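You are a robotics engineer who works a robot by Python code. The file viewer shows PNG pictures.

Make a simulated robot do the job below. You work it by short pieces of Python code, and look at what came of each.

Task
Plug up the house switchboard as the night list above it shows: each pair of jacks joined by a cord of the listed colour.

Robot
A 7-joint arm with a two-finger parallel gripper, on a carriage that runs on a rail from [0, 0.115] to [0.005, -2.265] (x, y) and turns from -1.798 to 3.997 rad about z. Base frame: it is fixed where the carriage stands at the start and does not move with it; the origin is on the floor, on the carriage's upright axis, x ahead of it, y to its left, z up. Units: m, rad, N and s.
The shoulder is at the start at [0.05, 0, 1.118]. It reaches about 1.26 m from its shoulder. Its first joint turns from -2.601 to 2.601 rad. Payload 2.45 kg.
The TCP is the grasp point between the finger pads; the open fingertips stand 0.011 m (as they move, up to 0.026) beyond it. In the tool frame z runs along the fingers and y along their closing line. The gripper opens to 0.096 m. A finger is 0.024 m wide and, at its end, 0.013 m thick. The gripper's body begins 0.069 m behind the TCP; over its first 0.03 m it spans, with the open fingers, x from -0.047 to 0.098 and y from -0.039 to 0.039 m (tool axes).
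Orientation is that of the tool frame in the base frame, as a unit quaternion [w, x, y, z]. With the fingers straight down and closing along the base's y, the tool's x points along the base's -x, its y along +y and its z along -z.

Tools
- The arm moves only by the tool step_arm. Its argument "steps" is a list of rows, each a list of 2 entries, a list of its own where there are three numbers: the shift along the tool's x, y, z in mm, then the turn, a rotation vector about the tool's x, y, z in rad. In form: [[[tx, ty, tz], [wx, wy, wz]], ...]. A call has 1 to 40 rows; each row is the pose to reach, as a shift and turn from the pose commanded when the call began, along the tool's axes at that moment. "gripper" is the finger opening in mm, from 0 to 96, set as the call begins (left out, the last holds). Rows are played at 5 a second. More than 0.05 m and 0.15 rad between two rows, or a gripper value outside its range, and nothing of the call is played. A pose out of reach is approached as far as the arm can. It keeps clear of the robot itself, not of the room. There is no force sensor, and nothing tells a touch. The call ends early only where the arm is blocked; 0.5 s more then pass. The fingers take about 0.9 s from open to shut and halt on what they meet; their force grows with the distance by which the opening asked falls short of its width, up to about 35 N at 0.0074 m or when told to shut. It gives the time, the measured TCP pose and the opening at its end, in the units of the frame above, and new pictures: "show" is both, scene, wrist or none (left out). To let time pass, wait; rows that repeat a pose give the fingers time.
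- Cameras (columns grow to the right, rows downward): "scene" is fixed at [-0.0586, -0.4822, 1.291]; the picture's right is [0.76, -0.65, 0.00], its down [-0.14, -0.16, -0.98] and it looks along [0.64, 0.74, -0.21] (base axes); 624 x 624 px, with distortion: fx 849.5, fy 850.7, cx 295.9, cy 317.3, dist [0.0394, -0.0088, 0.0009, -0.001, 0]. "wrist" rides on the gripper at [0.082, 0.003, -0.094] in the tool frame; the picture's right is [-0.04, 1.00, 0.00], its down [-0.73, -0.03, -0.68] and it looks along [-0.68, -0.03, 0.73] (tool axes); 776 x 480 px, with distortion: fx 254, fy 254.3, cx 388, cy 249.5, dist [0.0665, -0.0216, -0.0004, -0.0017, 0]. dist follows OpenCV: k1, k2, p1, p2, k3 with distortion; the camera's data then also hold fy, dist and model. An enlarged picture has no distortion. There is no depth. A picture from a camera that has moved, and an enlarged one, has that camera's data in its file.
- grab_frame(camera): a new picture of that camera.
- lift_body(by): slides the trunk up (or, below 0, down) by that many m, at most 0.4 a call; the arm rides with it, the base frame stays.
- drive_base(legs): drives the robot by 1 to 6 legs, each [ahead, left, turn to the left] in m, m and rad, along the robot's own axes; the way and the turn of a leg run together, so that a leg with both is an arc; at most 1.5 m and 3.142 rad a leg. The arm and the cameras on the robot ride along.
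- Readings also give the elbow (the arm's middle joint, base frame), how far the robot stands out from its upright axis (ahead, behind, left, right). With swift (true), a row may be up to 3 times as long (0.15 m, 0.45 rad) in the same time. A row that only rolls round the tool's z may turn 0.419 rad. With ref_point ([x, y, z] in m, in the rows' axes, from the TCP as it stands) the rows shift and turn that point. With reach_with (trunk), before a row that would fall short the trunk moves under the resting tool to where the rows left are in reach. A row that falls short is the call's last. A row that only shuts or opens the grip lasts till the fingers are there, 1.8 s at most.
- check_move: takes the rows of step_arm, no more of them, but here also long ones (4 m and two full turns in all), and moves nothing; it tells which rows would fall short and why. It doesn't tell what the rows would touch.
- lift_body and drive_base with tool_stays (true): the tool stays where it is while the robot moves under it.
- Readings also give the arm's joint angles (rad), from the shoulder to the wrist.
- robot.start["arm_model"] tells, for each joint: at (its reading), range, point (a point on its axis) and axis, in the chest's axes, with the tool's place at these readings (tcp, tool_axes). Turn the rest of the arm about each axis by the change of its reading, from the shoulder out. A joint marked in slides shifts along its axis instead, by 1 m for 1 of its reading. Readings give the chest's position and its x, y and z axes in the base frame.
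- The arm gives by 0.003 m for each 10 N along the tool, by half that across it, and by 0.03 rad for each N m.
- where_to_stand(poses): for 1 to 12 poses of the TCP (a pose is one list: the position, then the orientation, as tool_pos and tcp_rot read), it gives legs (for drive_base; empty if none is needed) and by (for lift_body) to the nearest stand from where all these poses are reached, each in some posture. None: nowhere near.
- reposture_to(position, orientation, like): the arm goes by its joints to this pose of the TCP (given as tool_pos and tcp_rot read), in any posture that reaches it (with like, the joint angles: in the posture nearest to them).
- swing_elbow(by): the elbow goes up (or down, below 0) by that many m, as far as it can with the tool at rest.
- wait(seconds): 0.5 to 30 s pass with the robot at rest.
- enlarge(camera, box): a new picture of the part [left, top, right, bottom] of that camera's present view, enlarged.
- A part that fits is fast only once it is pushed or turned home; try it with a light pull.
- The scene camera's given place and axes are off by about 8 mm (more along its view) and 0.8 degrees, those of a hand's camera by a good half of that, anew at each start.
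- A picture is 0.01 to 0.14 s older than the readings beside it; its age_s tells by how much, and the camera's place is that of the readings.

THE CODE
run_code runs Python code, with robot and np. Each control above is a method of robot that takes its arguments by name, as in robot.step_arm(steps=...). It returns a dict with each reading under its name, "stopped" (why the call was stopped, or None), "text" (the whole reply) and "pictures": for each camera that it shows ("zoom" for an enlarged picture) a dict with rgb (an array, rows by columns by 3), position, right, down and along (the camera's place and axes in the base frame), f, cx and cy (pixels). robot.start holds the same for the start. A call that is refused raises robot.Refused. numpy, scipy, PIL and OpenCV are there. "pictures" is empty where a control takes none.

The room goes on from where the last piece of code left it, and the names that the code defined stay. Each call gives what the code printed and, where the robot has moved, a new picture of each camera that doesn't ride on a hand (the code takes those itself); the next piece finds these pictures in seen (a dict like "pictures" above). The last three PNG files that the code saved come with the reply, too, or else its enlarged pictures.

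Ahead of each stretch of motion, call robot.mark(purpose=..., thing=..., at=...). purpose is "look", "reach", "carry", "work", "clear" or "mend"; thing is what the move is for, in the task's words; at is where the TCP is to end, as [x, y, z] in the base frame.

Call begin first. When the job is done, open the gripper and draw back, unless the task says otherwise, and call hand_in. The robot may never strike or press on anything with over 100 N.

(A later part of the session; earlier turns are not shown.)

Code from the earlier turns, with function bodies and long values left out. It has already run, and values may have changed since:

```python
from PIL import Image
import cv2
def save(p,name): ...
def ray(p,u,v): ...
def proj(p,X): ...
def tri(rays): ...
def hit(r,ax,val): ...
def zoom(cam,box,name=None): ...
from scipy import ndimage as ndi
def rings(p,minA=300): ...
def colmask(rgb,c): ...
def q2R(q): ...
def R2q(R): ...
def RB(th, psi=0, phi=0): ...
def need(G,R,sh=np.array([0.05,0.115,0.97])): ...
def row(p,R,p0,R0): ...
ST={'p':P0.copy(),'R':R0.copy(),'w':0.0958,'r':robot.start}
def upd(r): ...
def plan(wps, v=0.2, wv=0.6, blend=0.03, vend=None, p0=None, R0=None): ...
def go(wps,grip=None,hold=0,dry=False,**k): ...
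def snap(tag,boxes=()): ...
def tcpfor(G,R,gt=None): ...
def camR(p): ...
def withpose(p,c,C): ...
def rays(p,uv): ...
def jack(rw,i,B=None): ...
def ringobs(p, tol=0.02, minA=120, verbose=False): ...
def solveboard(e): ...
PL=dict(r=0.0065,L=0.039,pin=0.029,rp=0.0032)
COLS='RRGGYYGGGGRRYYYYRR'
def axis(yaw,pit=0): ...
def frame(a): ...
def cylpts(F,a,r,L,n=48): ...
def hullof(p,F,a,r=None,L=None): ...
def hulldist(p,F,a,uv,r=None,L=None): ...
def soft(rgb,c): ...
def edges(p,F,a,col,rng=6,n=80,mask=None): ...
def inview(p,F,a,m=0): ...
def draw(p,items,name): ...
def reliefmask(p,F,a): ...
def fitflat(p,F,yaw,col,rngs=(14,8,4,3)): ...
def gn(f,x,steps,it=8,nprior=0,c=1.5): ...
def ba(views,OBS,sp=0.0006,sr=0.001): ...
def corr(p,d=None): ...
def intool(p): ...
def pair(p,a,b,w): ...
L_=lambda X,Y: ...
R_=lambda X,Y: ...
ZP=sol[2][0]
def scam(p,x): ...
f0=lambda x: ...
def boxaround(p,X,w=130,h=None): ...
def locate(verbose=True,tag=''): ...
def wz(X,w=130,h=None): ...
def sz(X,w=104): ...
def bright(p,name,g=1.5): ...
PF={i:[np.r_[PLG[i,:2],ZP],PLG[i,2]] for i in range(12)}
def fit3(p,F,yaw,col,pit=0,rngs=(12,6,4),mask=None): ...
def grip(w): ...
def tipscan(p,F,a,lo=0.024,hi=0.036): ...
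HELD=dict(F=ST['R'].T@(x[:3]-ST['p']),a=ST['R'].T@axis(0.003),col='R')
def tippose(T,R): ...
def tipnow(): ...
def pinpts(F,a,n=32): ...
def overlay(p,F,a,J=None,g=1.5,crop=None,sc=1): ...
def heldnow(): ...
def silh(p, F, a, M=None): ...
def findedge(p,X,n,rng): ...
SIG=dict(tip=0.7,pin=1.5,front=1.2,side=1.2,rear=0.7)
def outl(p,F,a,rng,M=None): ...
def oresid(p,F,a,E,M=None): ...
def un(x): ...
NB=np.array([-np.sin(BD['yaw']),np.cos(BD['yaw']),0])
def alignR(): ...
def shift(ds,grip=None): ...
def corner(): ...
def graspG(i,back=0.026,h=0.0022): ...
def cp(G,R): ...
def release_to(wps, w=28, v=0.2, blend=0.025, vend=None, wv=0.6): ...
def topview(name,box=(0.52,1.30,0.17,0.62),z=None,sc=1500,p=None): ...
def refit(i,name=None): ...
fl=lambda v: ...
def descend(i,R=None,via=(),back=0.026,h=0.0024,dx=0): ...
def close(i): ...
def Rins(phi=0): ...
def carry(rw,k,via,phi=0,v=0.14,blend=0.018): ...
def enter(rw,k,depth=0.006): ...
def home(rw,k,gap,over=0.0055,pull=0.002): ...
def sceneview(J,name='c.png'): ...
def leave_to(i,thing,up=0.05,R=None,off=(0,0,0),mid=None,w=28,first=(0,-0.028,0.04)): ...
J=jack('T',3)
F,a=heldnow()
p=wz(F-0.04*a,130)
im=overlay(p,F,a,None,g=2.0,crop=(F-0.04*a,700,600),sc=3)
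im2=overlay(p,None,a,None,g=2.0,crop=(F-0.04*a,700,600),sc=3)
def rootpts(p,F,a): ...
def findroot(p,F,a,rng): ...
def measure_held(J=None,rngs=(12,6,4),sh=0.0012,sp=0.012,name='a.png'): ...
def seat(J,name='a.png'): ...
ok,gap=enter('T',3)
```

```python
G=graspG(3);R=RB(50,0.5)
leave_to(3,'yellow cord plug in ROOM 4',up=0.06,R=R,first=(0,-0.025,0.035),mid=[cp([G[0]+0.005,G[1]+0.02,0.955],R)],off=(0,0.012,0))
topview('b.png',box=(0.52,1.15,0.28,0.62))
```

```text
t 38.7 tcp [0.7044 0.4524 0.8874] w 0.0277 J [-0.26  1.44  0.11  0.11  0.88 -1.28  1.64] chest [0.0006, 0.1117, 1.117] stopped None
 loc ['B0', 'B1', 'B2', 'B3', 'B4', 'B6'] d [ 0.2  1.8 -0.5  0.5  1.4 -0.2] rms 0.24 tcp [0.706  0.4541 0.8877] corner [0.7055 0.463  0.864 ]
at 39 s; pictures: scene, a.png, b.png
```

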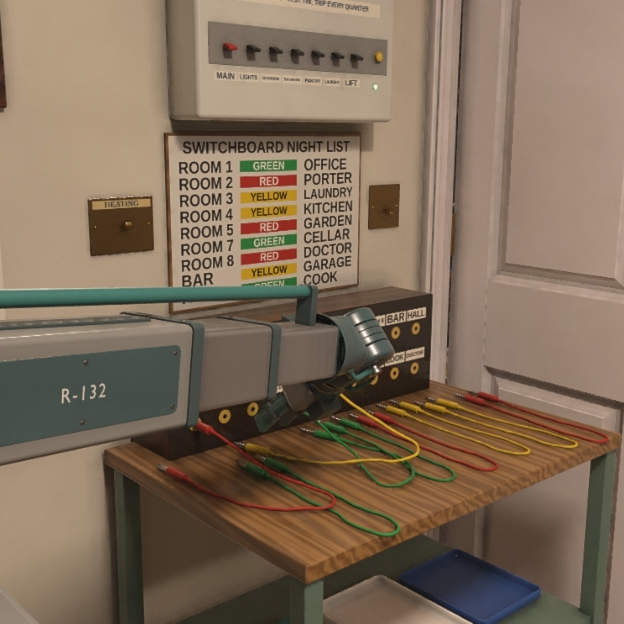

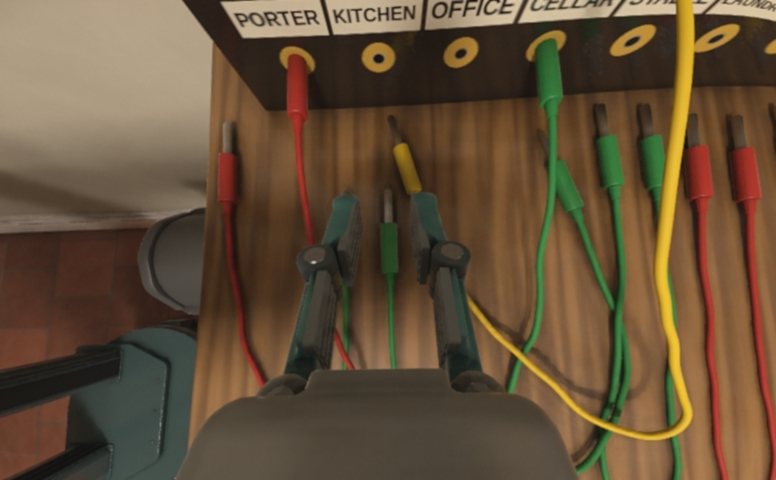

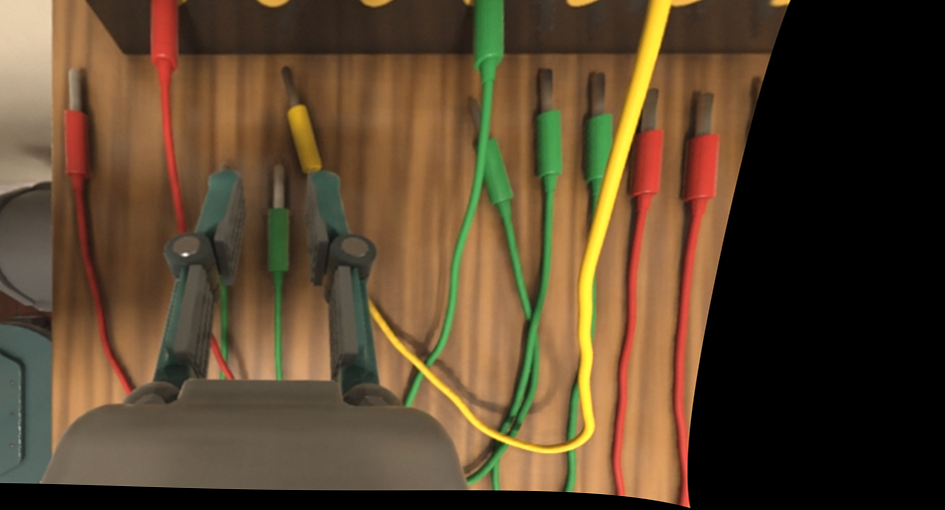

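```python
refit(3);descend(3,h=0.0014,via=[(0,0.001,0.02)]);close(3);bright(wz(corner(),300),'c.png',1.2)
t0=tipnow();J=jack('B',2)
carry('B',2,[tippose(t0+[0,0.003,0.04],ST['R']),tippose(J-NB*0.035,Rins())])
```

```text
plug 3 [0.7057 0.4793 0.8077] yaw 0.6 n 72 res 0.3 moved [0.  0.2 0. ]
t 40.1 tcp [0.7044 0.4429 0.8266] w 0.0277 J [-0.25  1.35  0.12  0.12  0.9  -1.23  1.57] chest [0.0006, 0.1117, 1.117] stopped None
  err mm [-1.5549 -1.5466  0.2612] rot [-0.0042  0.0028 -0.0052] rows 5
 loc [] d [0. 0. 0. 0. 0. 0.] rms None tcp [0.7059 0.4435 0.8277] corner [0.7054 0.4523 0.8039]
 corner-want [-0.1 -1.   1.3]
t 41.1 tcp [0.7044 0.4431 0.8263] w 0.0126 J [-0.25  1.35  0.12  0.12  0.9  -1.23  1.57] chest [0.0006, 0.1117, 1.117] stopped None
 F in hand [ 7.9 -0.4 39.8] [0.6463 0.008  0.7631]
t 43.0 tcp [0.7595 0.5098 0.8693] w 0.0126 J [-0.32  1.43  0.15  0.15  0.87 -1.24  1.66] chest [0.0006, 0.1117, 1.117] stopped None
  err mm [-0.8486 -1.2764 -0.7887] rot [ 0.0004 -0.0017 -0.0022] rows 7
 loc ['B0', 'B1', 'B2', 'B3', 'B5'] d [ 0.8  1.4 -0.6  0.3 -0.6  0.3] rms 0.3 tcp [0.7607 0.5117 0.8685] corner [0.76   0.5204 0.8448]
 held d [  0.3  -1.    0.2 -25.1   6.5] {'tip': (5, 0.5), 'pin': (14, 0.2), 'front': (7, 0.1), 'side': (6, 1.0)} root 0.35 0.1 F [ 7.5 -0.8 38.8]
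 tip-J mm [ -0.65 -10.38  -1.02] axis [-0.0248  0.9997  0.0065]
at 43 s; pictures: scene, c.png, a.png
```

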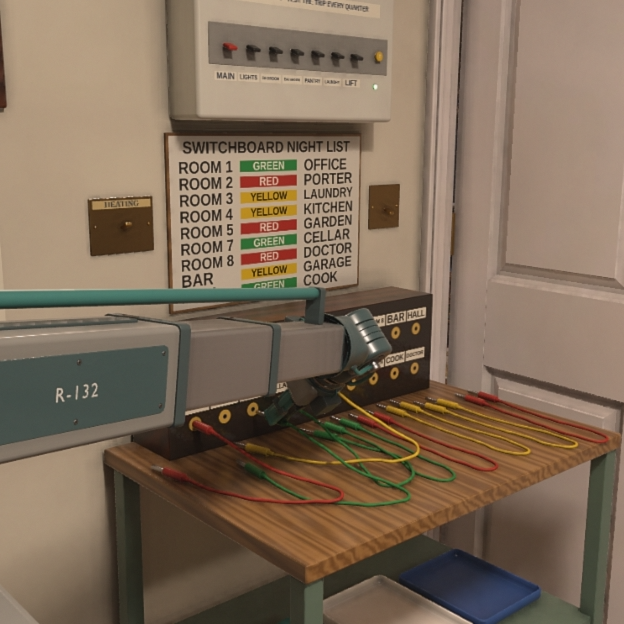

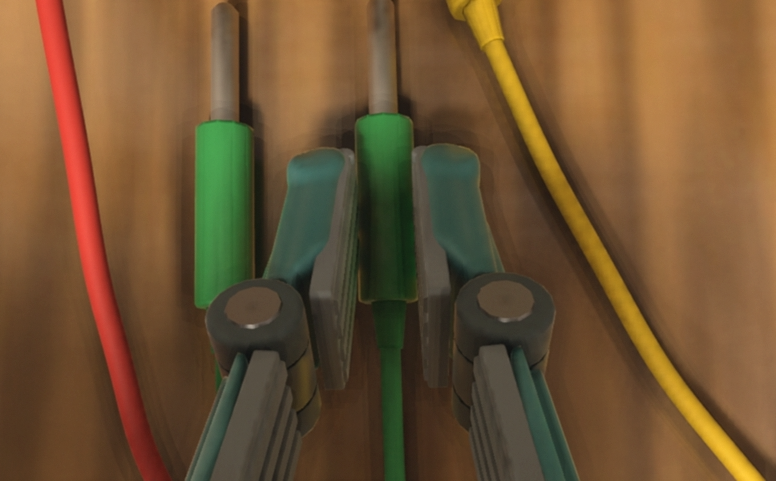

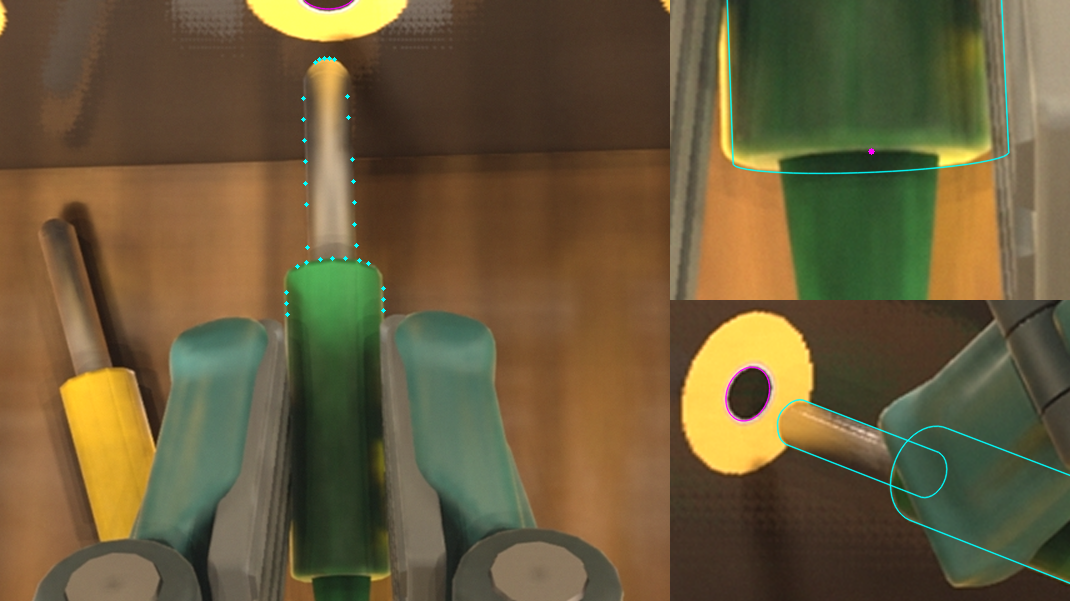

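```python
def findrelief(p,F,a):
    c=p['position'];u=np.cross(a,c-F);u/=np.linalg.norm(u);out=[]
    for s in(0.0025,0.004,0.0055):
        X=F-a*(PL['L']+s);r=0.0036-0.1*s
        e=[findedge(p,X+k*u*r,k*u,10) for k in(-1,1)]
        if e[0] is None or e[1] is None: continue
        w=np.linalg.norm(e[0][0]-e[1][0]);w0=np.linalg.norm(np.diff(proj(p,np.array([X-u*r,X+u*r])),axis=0))
        if abs(w-w0)<7: out.append((s,(e[0][0]+e[1][0])/2,e[1][1]))
    return out
SIG['pin']=3.0
def measure_held(J=None,rngs=(12,6,4),sh=0.0012,sp=0.012,name='a.png'):
    F0,a0=heldnow();p=wz(F0-0.004*a0,220);pr=wz(F0-0.04*a0,130)
    u=ST['R'][:,1];v=np.cross(u,a0);v/=np.linalg.norm(v)
    def un(x):
        a=a0+x[3]*u+x[4]*v;return F0+x[0]*u+x[1]*a0+x[2]*v+0.026*(a-a0),a/np.linalg.norm(a)
    x=np.zeros(5);rt=None
    for it,g in enumerate(rngs+(3,)):
        E=[e for e in outl(p,*un(x),g) if e[1]!='rear'];rl=findrelief(pr,*un(x))
        if it>=1: rt=findroot(pr,*un(x),22)
        def f(y):
            F,a=un(y);r=np.r_[y/[0.002,0.004,sh,0.03,sp],oresid(p,F,a,E),[(m-proj(pr,F-a*(PL['L']+s))[0])@n/1.2 for s,m,n in rl]]
            if rt is not None: r=np.r_[r,np.full(3,(rt[0]-proj(pr,rootpts(pr,F,a)).mean(0))@rt[1]/1.5)]
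            return r
        x,sd,r=gn(f,x,np.array([1e-4,1e-4,1e-4,2e-3,2e-3]),6,5,1.0)
    F,a=un(x);HELD.update(F=ST['R'].T@(F-ST['p']),a=ST['R'].T@a)
    EE=[e for e in E if e[2] is not None];cnt={n:(sum(e[1]==n for e in EE),round(float(np.median([abs(v) for e,v in zip(EE,r[5:]) if e[1]==n] or [9])),1)) for n in SIG if n!='rear'}
    print(' held d',np.round(x*1000,1),cnt,'relief',len(rl),'root',round(float(rt[2]),2),round(r[-1],1),'F',np.round(HELD['F']*1000,1),'a',HELD['a'])
    if J is not None: print(' tip-J mm',np.round((F+a*PL['pin']-J)*1000,2),'axis',a)
    im=overlay(p,None,None,J,sc=1.25)
    for k,n,e in EE: cv2.circle(im,tuple(np.round((e[0]+.5)*1.25-.5).astype(int)),2,(0,255,255),-1)
    i2=overlay(pr,F,a,None,g=2.0,sc=2);cv2.circle(i2,tuple(np.round((rt[0]+.5)*2-.5).astype(int)),3,(255,0,255),-1)
    c=(rt[0]*2).astype(int);i2=i2[max(c[1]-150,0):max(c[1]-150,0)+300,c[0]-200:c[0]+200]
    T=F+a*PL['pin'];i4=overlay(wz(T,130),F,a,J,g=1.4,sc=2,crop=(T,400,300))
    ps=sz(J+[0,-0.02,0]) if J is not None else sz(F)
    i3=overlay(ps,F,a,J,crop=(F+0.012*a,500,im.shape[0]),sc=2)
    if name: Image.fromarray(np.hstack([im[:,250:720],np.vstack([i4,i2,np.zeros((im.shape[0]-600,400,3),np.uint8)]),i3])).save(name)
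HELD.update(F=np.array([7.9,-0.5,39.3])/1000,a=np.array([0.6463,0.0,0.7631]))
measure_held(J);topview('b.png',box=(0.52,1.15,0.28,0.62));bright(sz([0.57,0.5,0.81],160),'c.png',1.2)
```

```text
held d [-0.2 -0.6 -0.  -5.   5.4] {'tip': (5, 0.2), 'pin': (13, 0.2), 'front': (7, 0.1), 'side': (5, 0.1)} relief 3 root 0.4 0.0 F [ 7.6 -0.8 38.7] a [ 0.6504 -0.005   0.7596]
 tip-J mm [ -0.36 -10.4   -0.97] axis [-0.0126  0.9999  0.0053]
at 43 s; pictures: a.png, b.png, c.png
```

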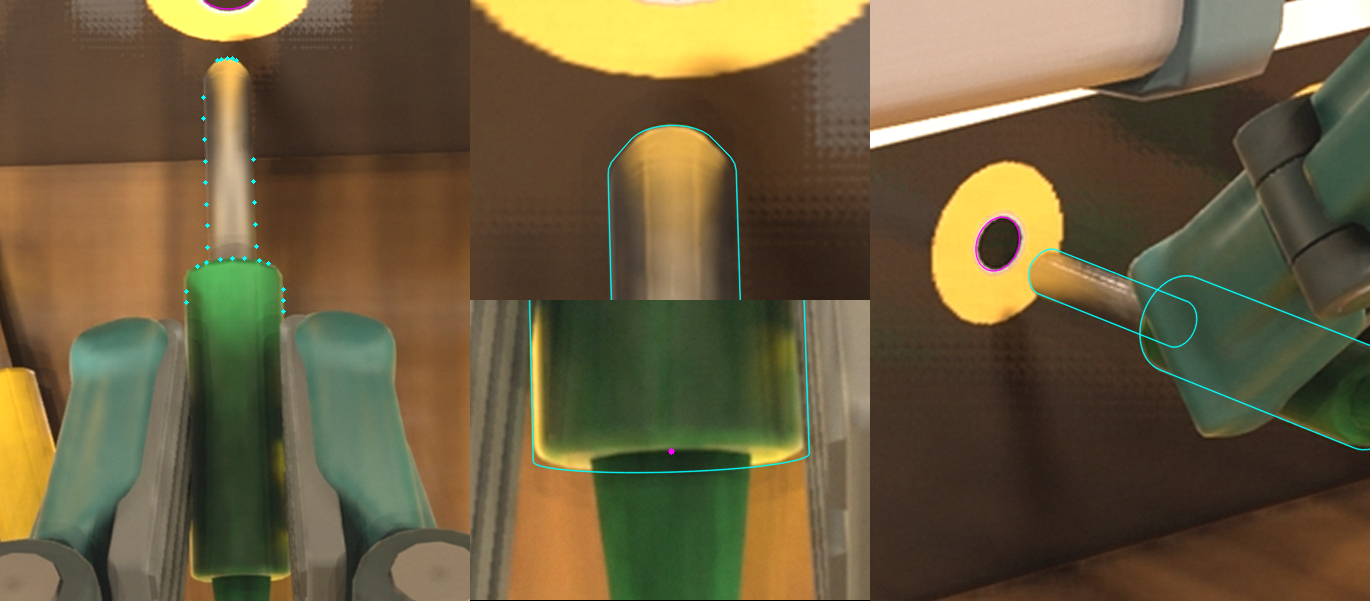

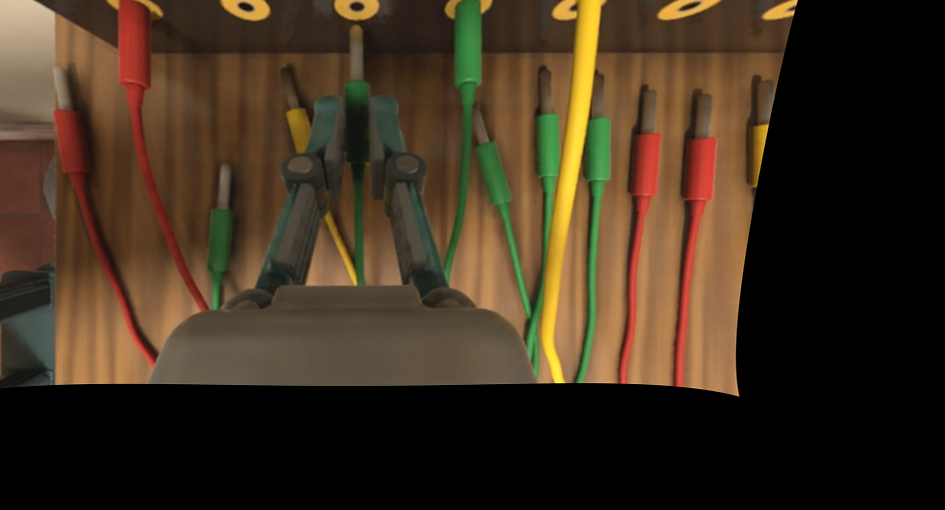

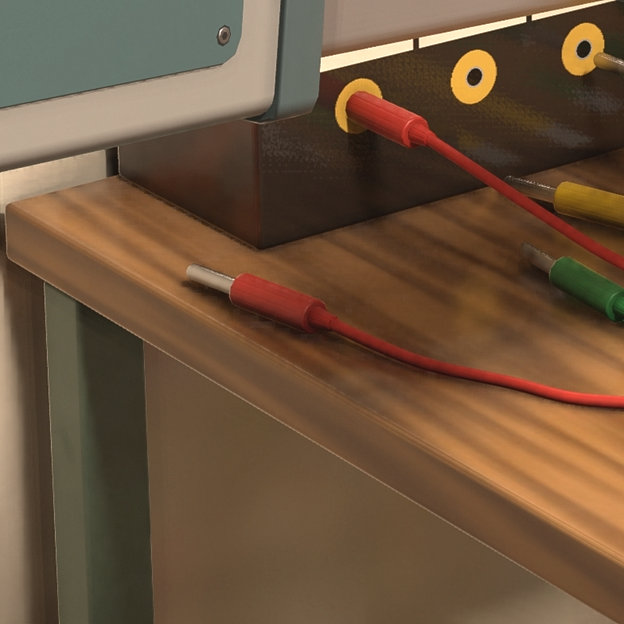

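```python
ok,gap=enter('B',2)
if ok: home('B',2,gap)
topview('c.png',box=(0.52,1.15,0.28,0.62))
```

```text
t 44.4 tcp [0.7596 0.5265 0.8695] w 0.0126 J [-0.34  1.43  0.15  0.15  0.87 -1.22  1.68] chest [0.0006, 0.1117, 1.117] stopped None
 loc ['B0', 'B1', 'B2', 'B3', 'B5'] d [ 0.8  0.6 -0.9  0.  -0.3  0.1] rms 0.51 tcp [0.7607 0.5283 0.8697] corner [0.7601 0.537  0.8459]
 body front - J mm [  0.5  -22.87   0.06] slip in hand [0.17 0.  ] res 0.55
 entered 0.022874937302765224
t 45.9 tcp [0.7588 0.5502 0.8699] w 0.0126 J [-0.37  1.43  0.15  0.15  0.86 -1.2   1.71] chest [0.0011, 0.1107, 1.1169] stopped None
 body front - J mm [ 0.15  0.08 -0.05] slip in hand [ 0.02 -0.03] res 0.24
t 46.4 tcp [0.7586 0.5501 0.8697] w 0.0126 J [-0.37  1.43  0.15  0.15  0.86 -1.2   1.71] chest [-0.0004, 0.1131, 1.1179] stopped None
 body front - J mm [ 0.39 -0.17  0.71] slip in hand [0.04 0.02] res 0.43
 holds
at 47 s; pictures: scene, b.png, c.png
```

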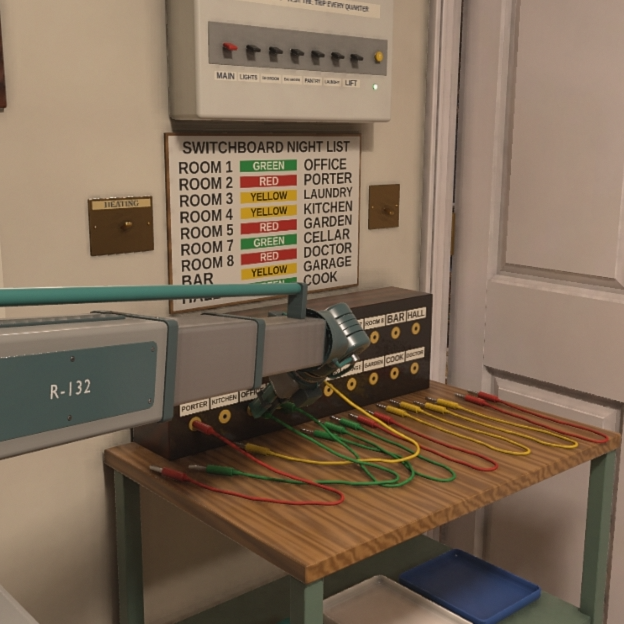

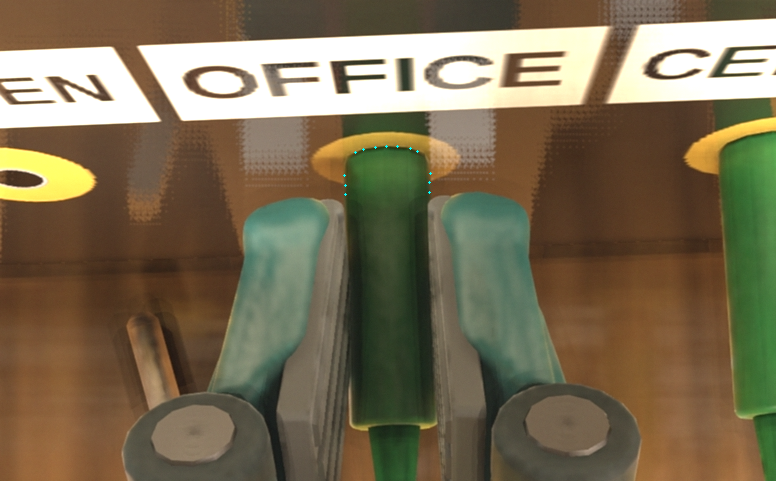

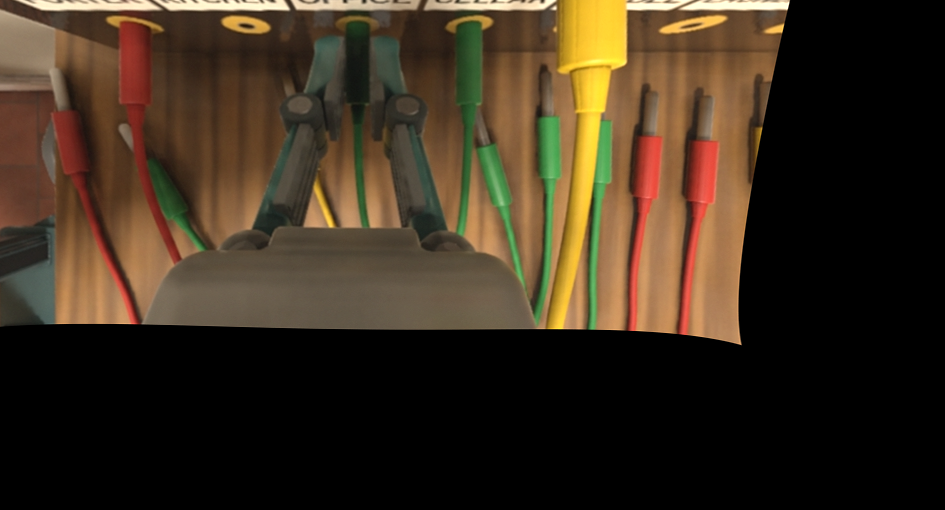

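```python
PF[4]=[np.array([0.718,0.549,ZP]),np.radians(-16)]
R=RB(50,-12);G=graspG(4)
leave_to(4,'green cord plug in OFFICE',up=0.055,R=R,first=(0,-0.03,0.03),mid=[cp([G[0]+0.003,G[1]-0.018,0.876],R)],off=(0.002,-0.018,0))
topview('b.png',box=(0.52,1.15,0.28,0.62));o=refit(4,'c.png')
```

```text
t 49.2 tcp [0.7273 0.4942 0.8821] w 0.0286 J [-0.3   1.44  0.15  0.15  0.88 -1.42  1.52] chest [-0.0005, 0.1129, 1.1179] stopped None
 loc ['B0', 'B1', 'B2', 'B3', 'B4', 'B5'] d [-0.4  1.4 -1.6  0.1  0.7 -0.5] rms 0.27 tcp [0.7286 0.4956 0.8812] corner [0.726  0.5042 0.8575]
 plug 4 [0.7163 0.5494 0.8077] yaw -15.6 n 55 res 0.53 moved [-1.7  0.4  0. ]
at 49 s; pictures: scene, a.png, b.png, c.png
```

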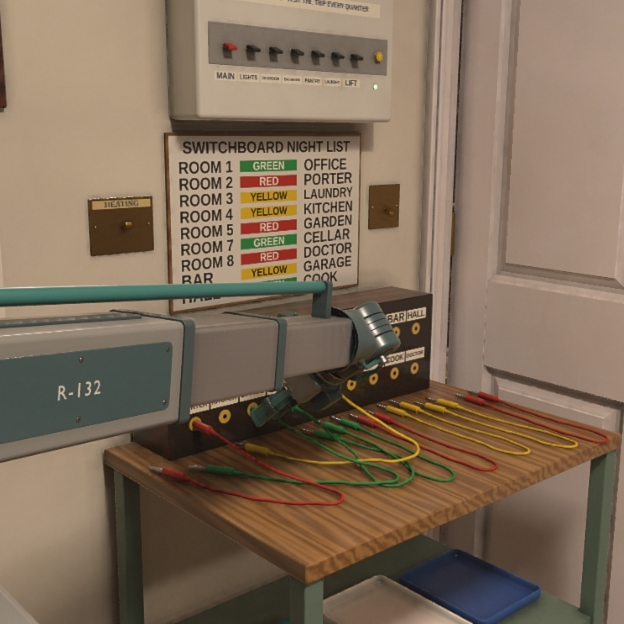

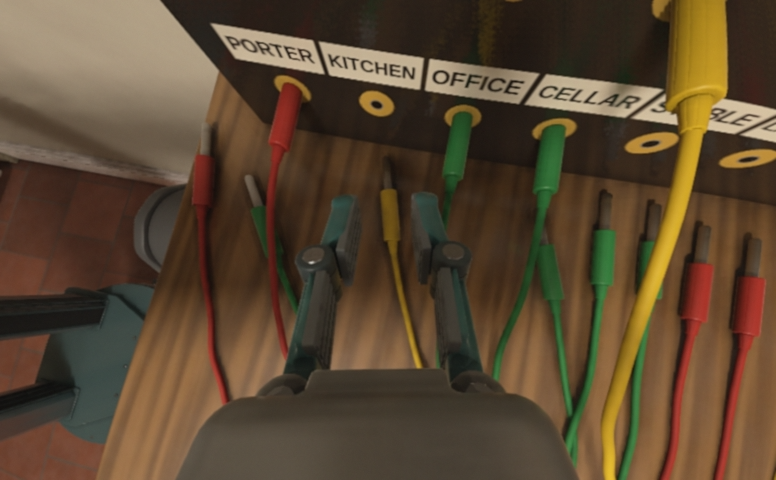

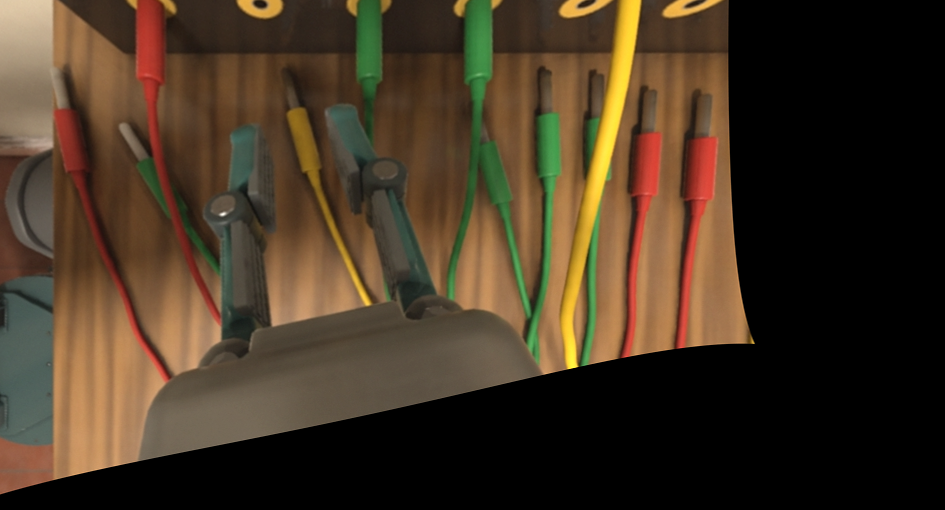

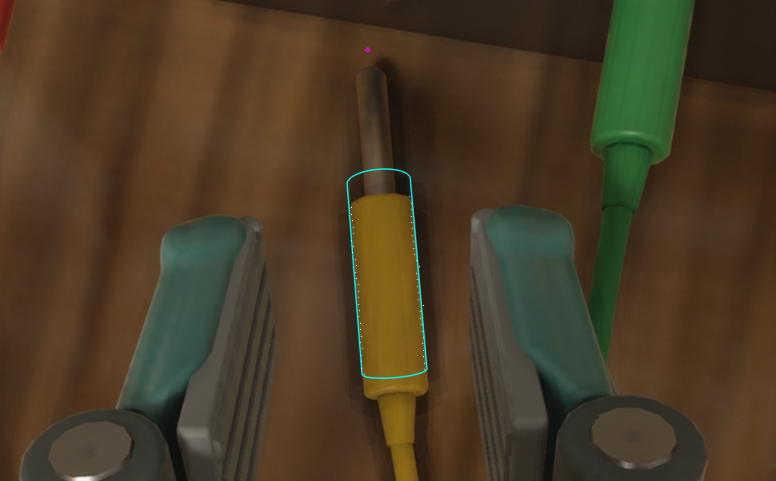

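```python
def coarse(p,F,yaw,col,ry=0.012,rx=0.008,ra=0.2):
    S=cv2.GaussianBlur((soft(p['rgb'],col)>0).astype(np.float32),(0,0),1.5)
    ins=np.array([(u,-s) for u in(-0.0045,0,0.0045) for s in np.linspace(0.002,0.038,9)])
    outs=np.array([(u,-s) for u in(-0.009,0.009) for s in np.linspace(0.002,0.038,5)]+[(u,s) for u in(-0.004,0,0.004) for s in(0.005,0.008)]+[(u,-s) for u in(-0.0058,0.0058) for s in(0.044,0.047)])
    pts=np.r_[ins,outs];w=np.r_[np.ones(len(ins)),-np.ones(len(outs))];best=(-99,)
    DX,DY=np.meshgrid(np.arange(-rx,rx+1e-6,0.001),np.arange(-ry,ry+1e-6,0.001));D=np.c_[DX.ravel(),DY.ravel(),0*DX.ravel()]
    for y in yaw+np.arange(-ra,ra+1e-6,0.04):
        a=axis(y);u=np.array([a[1],-a[0],0]);F1=F-0.02*axis(yaw)+0.02*a;X=(F1+pts[:,:1]*u+pts[:,1:]*a)[None]+D[:,None]
        q=proj(p,X.reshape(-1,3));sc=ndi.map_coordinates(S,[q[:,1],q[:,0]],order=1).reshape(len(D),-1)@w;j=np.argmax(sc)
        if sc[j]>best[0]: best=(sc[j],F1+D[j],y)
    return best
def refit(i,name=None,**k):
    F,yaw=PF[i];p=wz(F-0.012*axis(yaw),240);sc,F1,y1=coarse(p,F,yaw,COLS[i],**k);old=dict(PL);PL.update(r=0.00625,L=0.040)
    try: o=fitflat(p,F1,y1,COLS[i],(10,6,4))
    finally: PL.update(old)
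    if name: draw(p,[(o[0],axis(o[1]),o[2])],name)
    print(' plug',i,o[0],'yaw',round(np.degrees(o[1]),1),'score',round(sc,1),'n',len(o[2]),'res',np.round(np.median(np.abs(o[3])),2),'moved',np.round((o[0]-F)*1000,1))
    PF[i]=[o[0],o[1]];return o
def close(i):
    grip(0);locate(verbose=False)
    F,yaw=PF[i];a=ST['R'].T@axis(yaw);a[1]=0.0;a/=np.linalg.norm(a)
    Fm=ST['R'].T@(F-0.026*axis(yaw)-ST['p']);Fm[1]=-0.0006
    HELD.update(F=Fm+0.026*a,a=a,col=COLS[i]);print(' F in hand',np.round(HELD['F']*1000,1),a)
o=refit(4,'b.png')
assert abs(o[0][1]-0.5445)<0.003
descend(4,h=0.0014,via=[(0.001,-0.006,0.016)]);bright(wz(corner(),300),'c.png',1.2)
```

```text
plug 4 [0.7176 0.5445 0.8077] yaw -15.5 score 27.0 n 73 res 0.53 moved [ 1.3 -4.9  0. ]
t 50.8 tcp [0.728  0.5092 0.8274] w 0.0286 J [-0.32  1.38  0.16  0.16  0.88 -1.4   1.45] chest [-0.0005, 0.1129, 1.1179] stopped None
  err mm [ 0.5066 -1.8812  1.0612] rot [-0.0058 -0.0062 -0.0032] rows 5
 loc ['B1', 'B2', 'B3'] d [-0.   0.3 -0.2  0.   0.2 -0. ] rms 0.25 tcp [0.7276 0.5114 0.8274] corner [0.7248 0.5196 0.8036]
 corner-want [0.3 0.2 1. ]
at 51 s; pictures: scene, b.png, c.png
```

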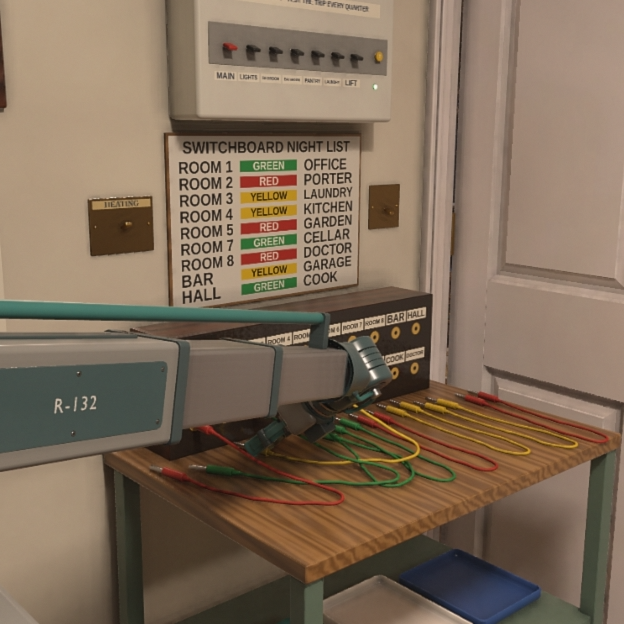

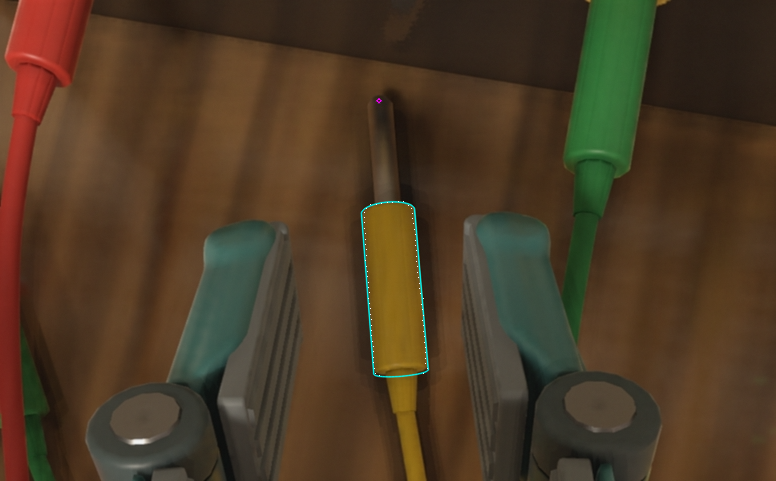

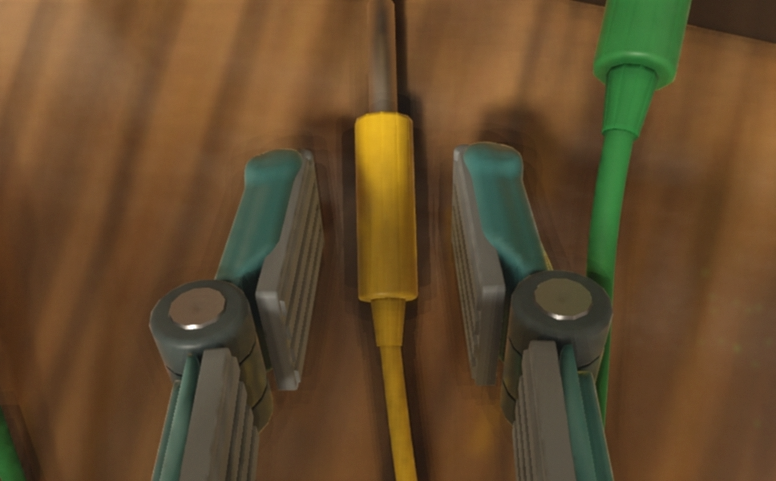

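```python
close(4)
t0=tipnow();J=jack('B',1)
carry('B',1,[tippose(t0+[-0.002,-0.010,0.022],ST['R']),tippose(J-NB*0.02,Rins())],v=0.1,blend=0.012)
topview('b.png',box=(0.52,1.15,0.28,0.62))
```

```text
t 51.6 tcp [0.7281 0.5093 0.8272] w 0.0128 J [-0.32  1.38  0.16  0.16  0.88 -1.4   1.45] chest [-0.0005, 0.1129, 1.1179] stopped None
 F in hand [ 7.7 -0.6 38.7] [0.6473 0.     0.7622]
t 53.3 tcp [0.7036 0.5082 0.8695] w 0.0128 J [-0.34  1.42  0.12  0.12  0.88 -1.22  1.67] chest [-0.0005, 0.1129, 1.1179] stopped None
  err mm [-0.549  -3.7849 -0.0578] rot [ 0.0005 -0.0006  0.0001] rows 6
 loc ['B0', 'B1', 'B2', 'B3', 'B4'] d [ 1.4  1.  -1.5 -0.   0.1 -0.2] rms 0.2 tcp [0.7052 0.5104 0.8695] corner [0.7045 0.5191 0.8457]
 held d [-0.1  0.5 -0.5 -8.7  4.1] {'tip': (5, 0.3), 'pin': (15, 0.1), 'front': (7, 0.2), 'side': (6, 0.2)} relief 3 root 0.37 -0.1 F [ 7.8 -0.9 39.3] a [ 0.6504 -0.0087  0.7595]
 tip-J mm [  0.19 -11.12  -0.24] axis [-0.0147  0.9999  0.0055]
at 53 s; pictures: scene, a.png, b.png
```

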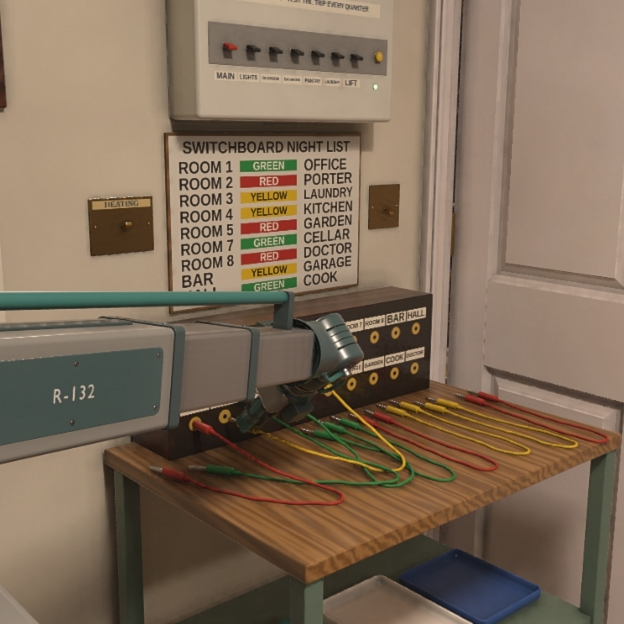

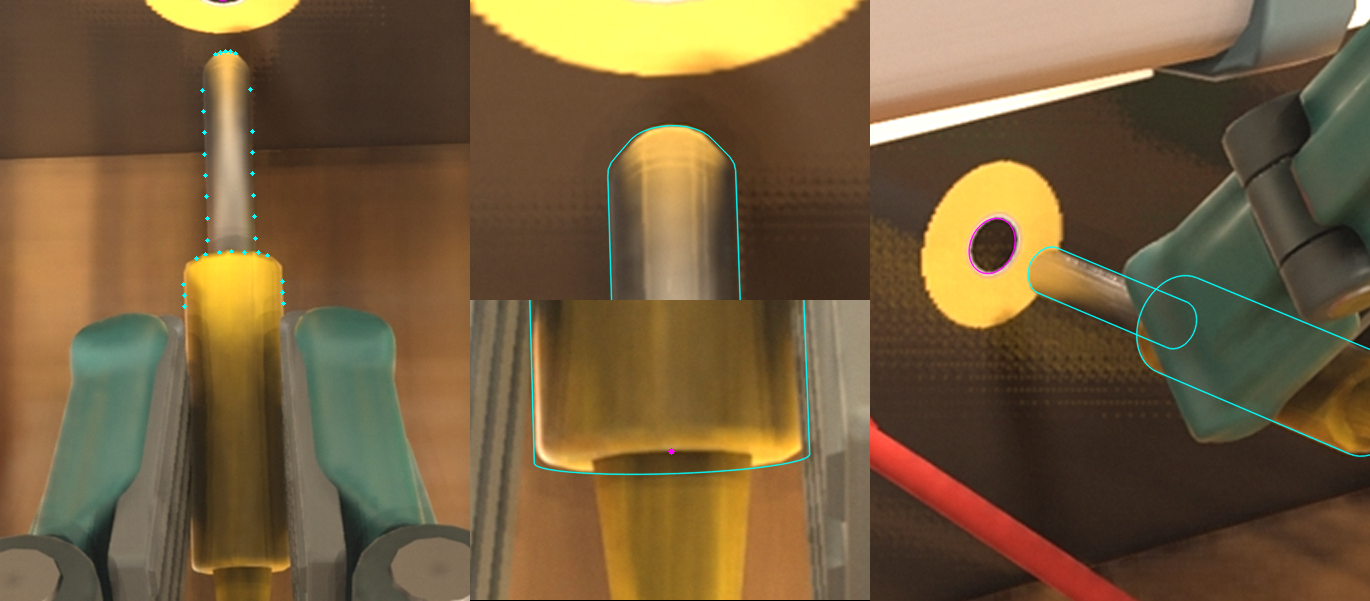

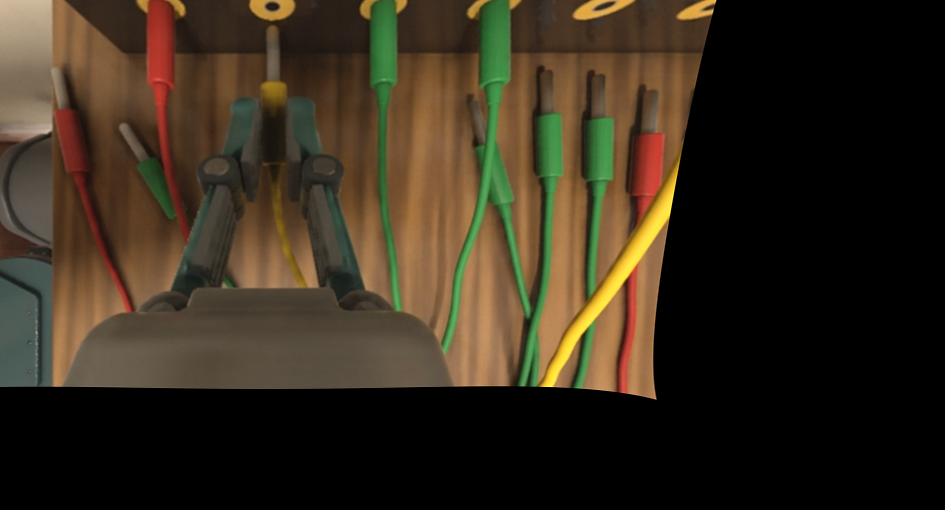

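```python
ok,gap=enter('B',1)
if ok and home('B',1,gap):
    PF[0]=[np.array([0.5625,0.5445,ZP]),np.radians(-13)]
    R=RB(50,-13);G=graspG(0)
    leave_to(0,'yellow cord plug in KITCHEN',up=0.055,R=R,first=(0,-0.03,0.04),mid=[cp([G[0]+0.02,G[1]-0.012,0.89],R)],off=(0.002,-0.010,0))
    o=refit(0,'c.png')
```

```text
t 54.4 tcp [0.7037 0.5247 0.8695] w 0.0128 J [-0.37  1.42  0.12  0.12  0.87 -1.19  1.7 ] chest [-0.0006, 0.1128, 1.118] stopped None
 loc ['B0', 'B1', 'B2', 'B3', 'B4', 'T0'] d [ 0.3  1.3 -0.3  0.  -0.   1.3] rms 0.46 tcp [0.7041 0.5266 0.8703] corner [0.7035 0.5353 0.8465]
 body front - J mm [  0.07 -24.     0.32] slip in hand [0.02 0.  ] res 0.36
 entered 0.023998337948837888
t 55.5 tcp [0.7015 0.55   0.8712] w 0.0128 J [-0.4   1.42  0.13  0.13  0.85 -1.17  1.74] chest [0.0011, 0.1113, 1.1181] stopped None
 body front - J mm [ 0.02 -1.56  0.44] slip in hand [0.04 0.86] res 0.29
 NOT HOME
at 56 s; pictures: scene, b.png
```

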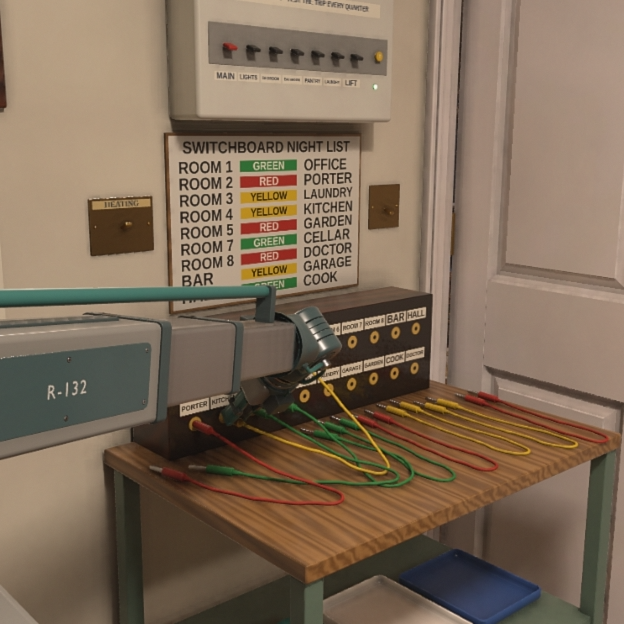

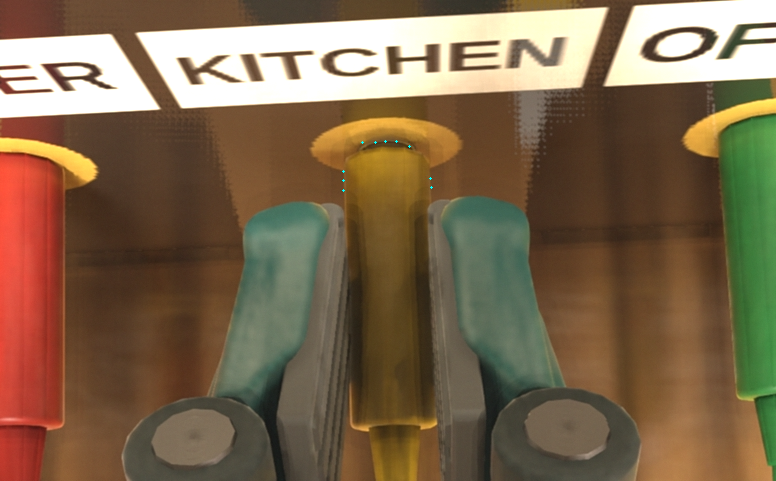

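```python
J=jack('B',1)
shift([NB*0.002,NB*0.0045]);locate();F,x,_=seat(J,'b.png')
```

```text
t 56.1 tcp [0.7015 0.5501 0.8712] w 0.0128 J [-0.4   1.42  0.13  0.13  0.84 -1.17  1.74] chest [0.0003, 0.1107, 1.118] stopped None
 loc ['B0', 'B1', 'B2', 'B3', 'B4', 'T1', 'T2'] d [ 0.4  1.  -0.2  0.9  3.4 -1. ] rms 0.68 tcp [0.7041 0.5508 0.8708] corner [0.7035 0.5591 0.8468]
 body front - J mm [ 0.25 -0.1   0.14] slip in hand [0.24 0.02] res 0.53
at 56 s; pictures: scene, b.png
```

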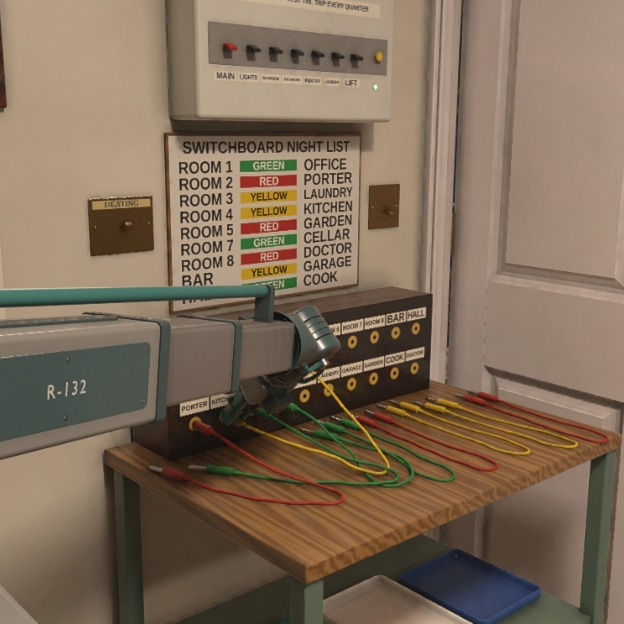

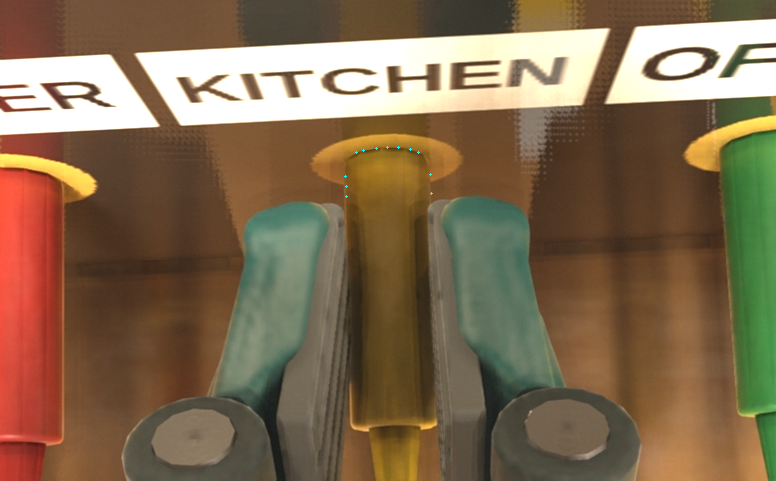

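```python
shift([-NB*0.006,-NB*0.0115,-NB*0.0115]);locate(verbose=False);F,x,_=seat(J,'b.png')
def home(rw,k,gap,over=0.006,pull=0.002):
    J=jack(rw,k);e=gap+over;n=max(3,int(np.ceil(e/0.008)))
    shift([NB*e*(j+1)/n for j in range(n)]+[NB*e]);locate(verbose=False);F,x,_=seat(J,'b.png')
    if (J-F)@NB>0.0006: print(' NOT HOME');return False
    shift([-NB*(over+pull)*0.7,-NB*(over+pull),-NB*(over+pull)]);locate(verbose=False);F,x,_=seat(J,'b.png')
    ok=(J-F)@NB<0.0006;print(' holds' if ok else ' PULLED OUT');return ok
if (J-F)@NB<0.0006:
    PF[0]=[np.array([0.5625,0.5445,ZP]),np.radians(-13)]
    R=RB(50,-13);G=graspG(0)
    leave_to(0,'yellow cord plug in KITCHEN',up=0.055,R=R,first=(0,-0.03,0.04),mid=[cp([G[0]+0.02,G[1]-0.012,0.89],R)],off=(0.002,-0.010,0))
    o=refit(0,'c.png')
```

```text
t 56.9 tcp [0.7027 0.5486 0.8692] w 0.0128 J [-0.4   1.42  0.13  0.13  0.86 -1.17  1.74] chest [-0.0009, 0.1122, 1.1172] stopped None
 body front - J mm [-0.03  0.22 -0.1 ] slip in hand [0.04 0.04] res 0.14
t 59.8 tcp [0.5714 0.5005 0.88  ] w 0.0283 J [-0.39  1.41  0.08  0.08  0.89 -1.34  1.54] chest [-0.0008, 0.1123, 1.1172] stopped None
 loc ['B0', 'B1', 'B2', 'T0'] d [-0.4  1.4  0.   0.5  0.5  1.1] rms 0.32 tcp [0.5721 0.5021 0.8821] corner [0.5697 0.5106 0.8584]
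 plug 0 [0.5654 0.5444 0.8077] yaw -11.8 score 27.0 n 73 res 0.93 moved [ 2.9 -0.1  0. ]
at 60 s; pictures: scene, b.png, a.png, c.png
```

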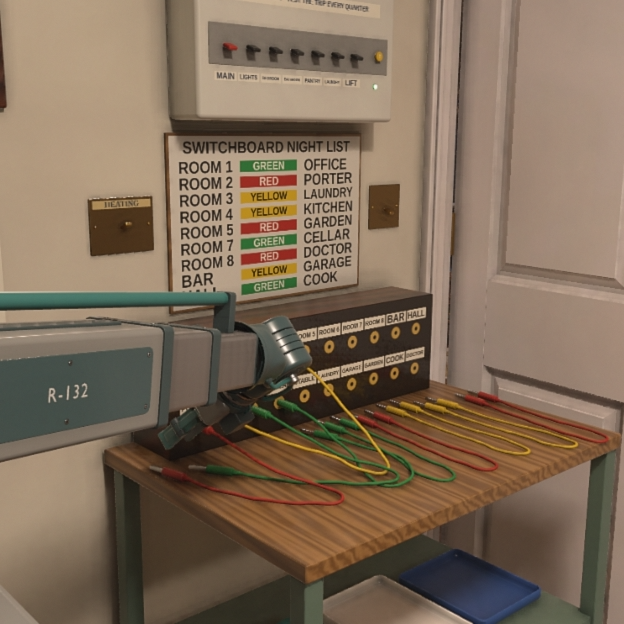

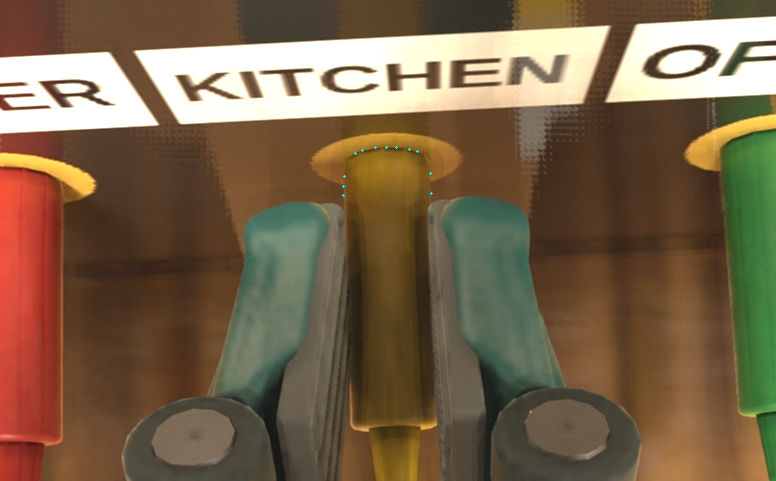

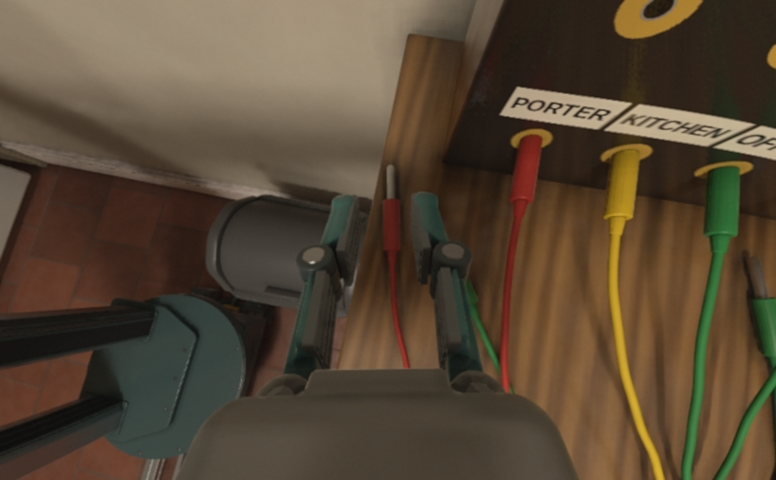

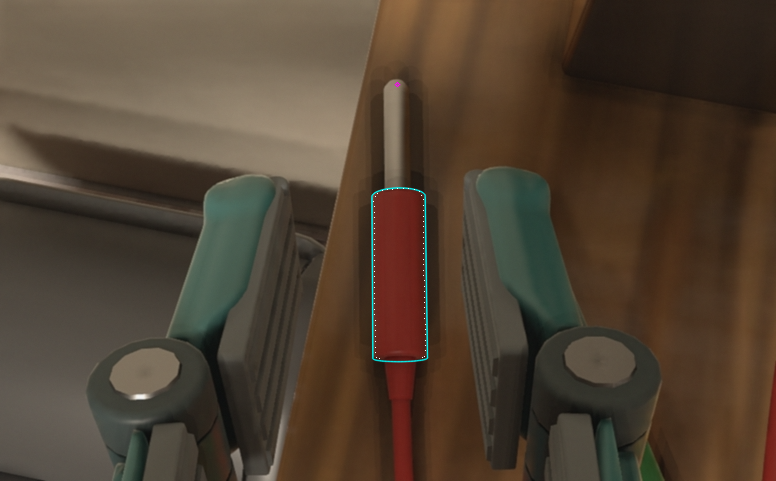

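```python
descend(0,h=0.0014,via=[(0.0,-0.002,0.016)]);close(0);bright(wz(corner(),300),'c.png',1.2)
assert 0.012<ST['w']<0.0135
t0=tipnow();J=jack('T',1)
carry('T',1,[tippose(t0+[0.008,-0.02,0.085],ST['R']),tippose(J-NB*0.03+[-0.02,0,0],Rins())],blend=0.025)
topview('b.png',box=(0.52,1.15,0.28,0.62))
```

```text
t 61.2 tcp [0.5725 0.508  0.8253] w 0.0283 J [-0.4   1.32  0.08  0.08  0.91 -1.28  1.49] chest [-0.0009, 0.1123, 1.1173] stopped None
  err mm [-0.5943 -2.4105 -1.0388] rot [0.001  0.0021 0.007 ] rows 5
 loc ['B0'] d [-0.2  0.6  0.5  0.3 -0.   0.1] rms 0.08 tcp [0.5728 0.5092 0.8271] corner [0.5703 0.5177 0.8034]
 corner-want [-0.4 -1.2  0.8]
t 61.9 tcp [0.5726 0.5077 0.8252] w 0.0129 J [-0.4   1.32  0.08  0.08  0.91 -1.27  1.49] chest [-0.0009, 0.1122, 1.1172] stopped None
 F in hand [ 8.9 -0.6 40. ] [0.6408 0.     0.7677]
t 64.5 tcp [0.7031 0.5092 0.946 ] w 0.0129 J [-0.34  1.52  0.12  0.12  0.85 -1.28  1.76] chest [-0.0008, 0.1123, 1.1172] stopped None
  err mm [-1.0513 -0.8473 -1.56  ] rot [-0.0018  0.0044 -0.0039] rows 11
 loc ['B0', 'B2', 'B3', 'B5', 'B6', 'T0', 'T1', 'T2', 'T4'] d [-0.  -0.3 -1.2 -0.4 -0.5  1.7] rms 0.37 tcp [0.7043 0.5104 0.9466] corner [0.7036 0.5193 0.9229]
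 held d [ -0.1  -0.5  -0.  -17.8   5.9] {'tip': (5, 0.2), 'pin': (15, 0.2), 'front': (7, 0.2), 'side': (6, 0.1)} relief 3 root 0.35 -0.0 F [ 8.7 -1.2 39.6] a [ 0.6452 -0.0178  0.7638]
 tip-J mm [ -0.91 -10.12  -0.78] axis [-0.017   0.9998  0.0041]
at 65 s; pictures: scene, c.png, a.png, b.png
```

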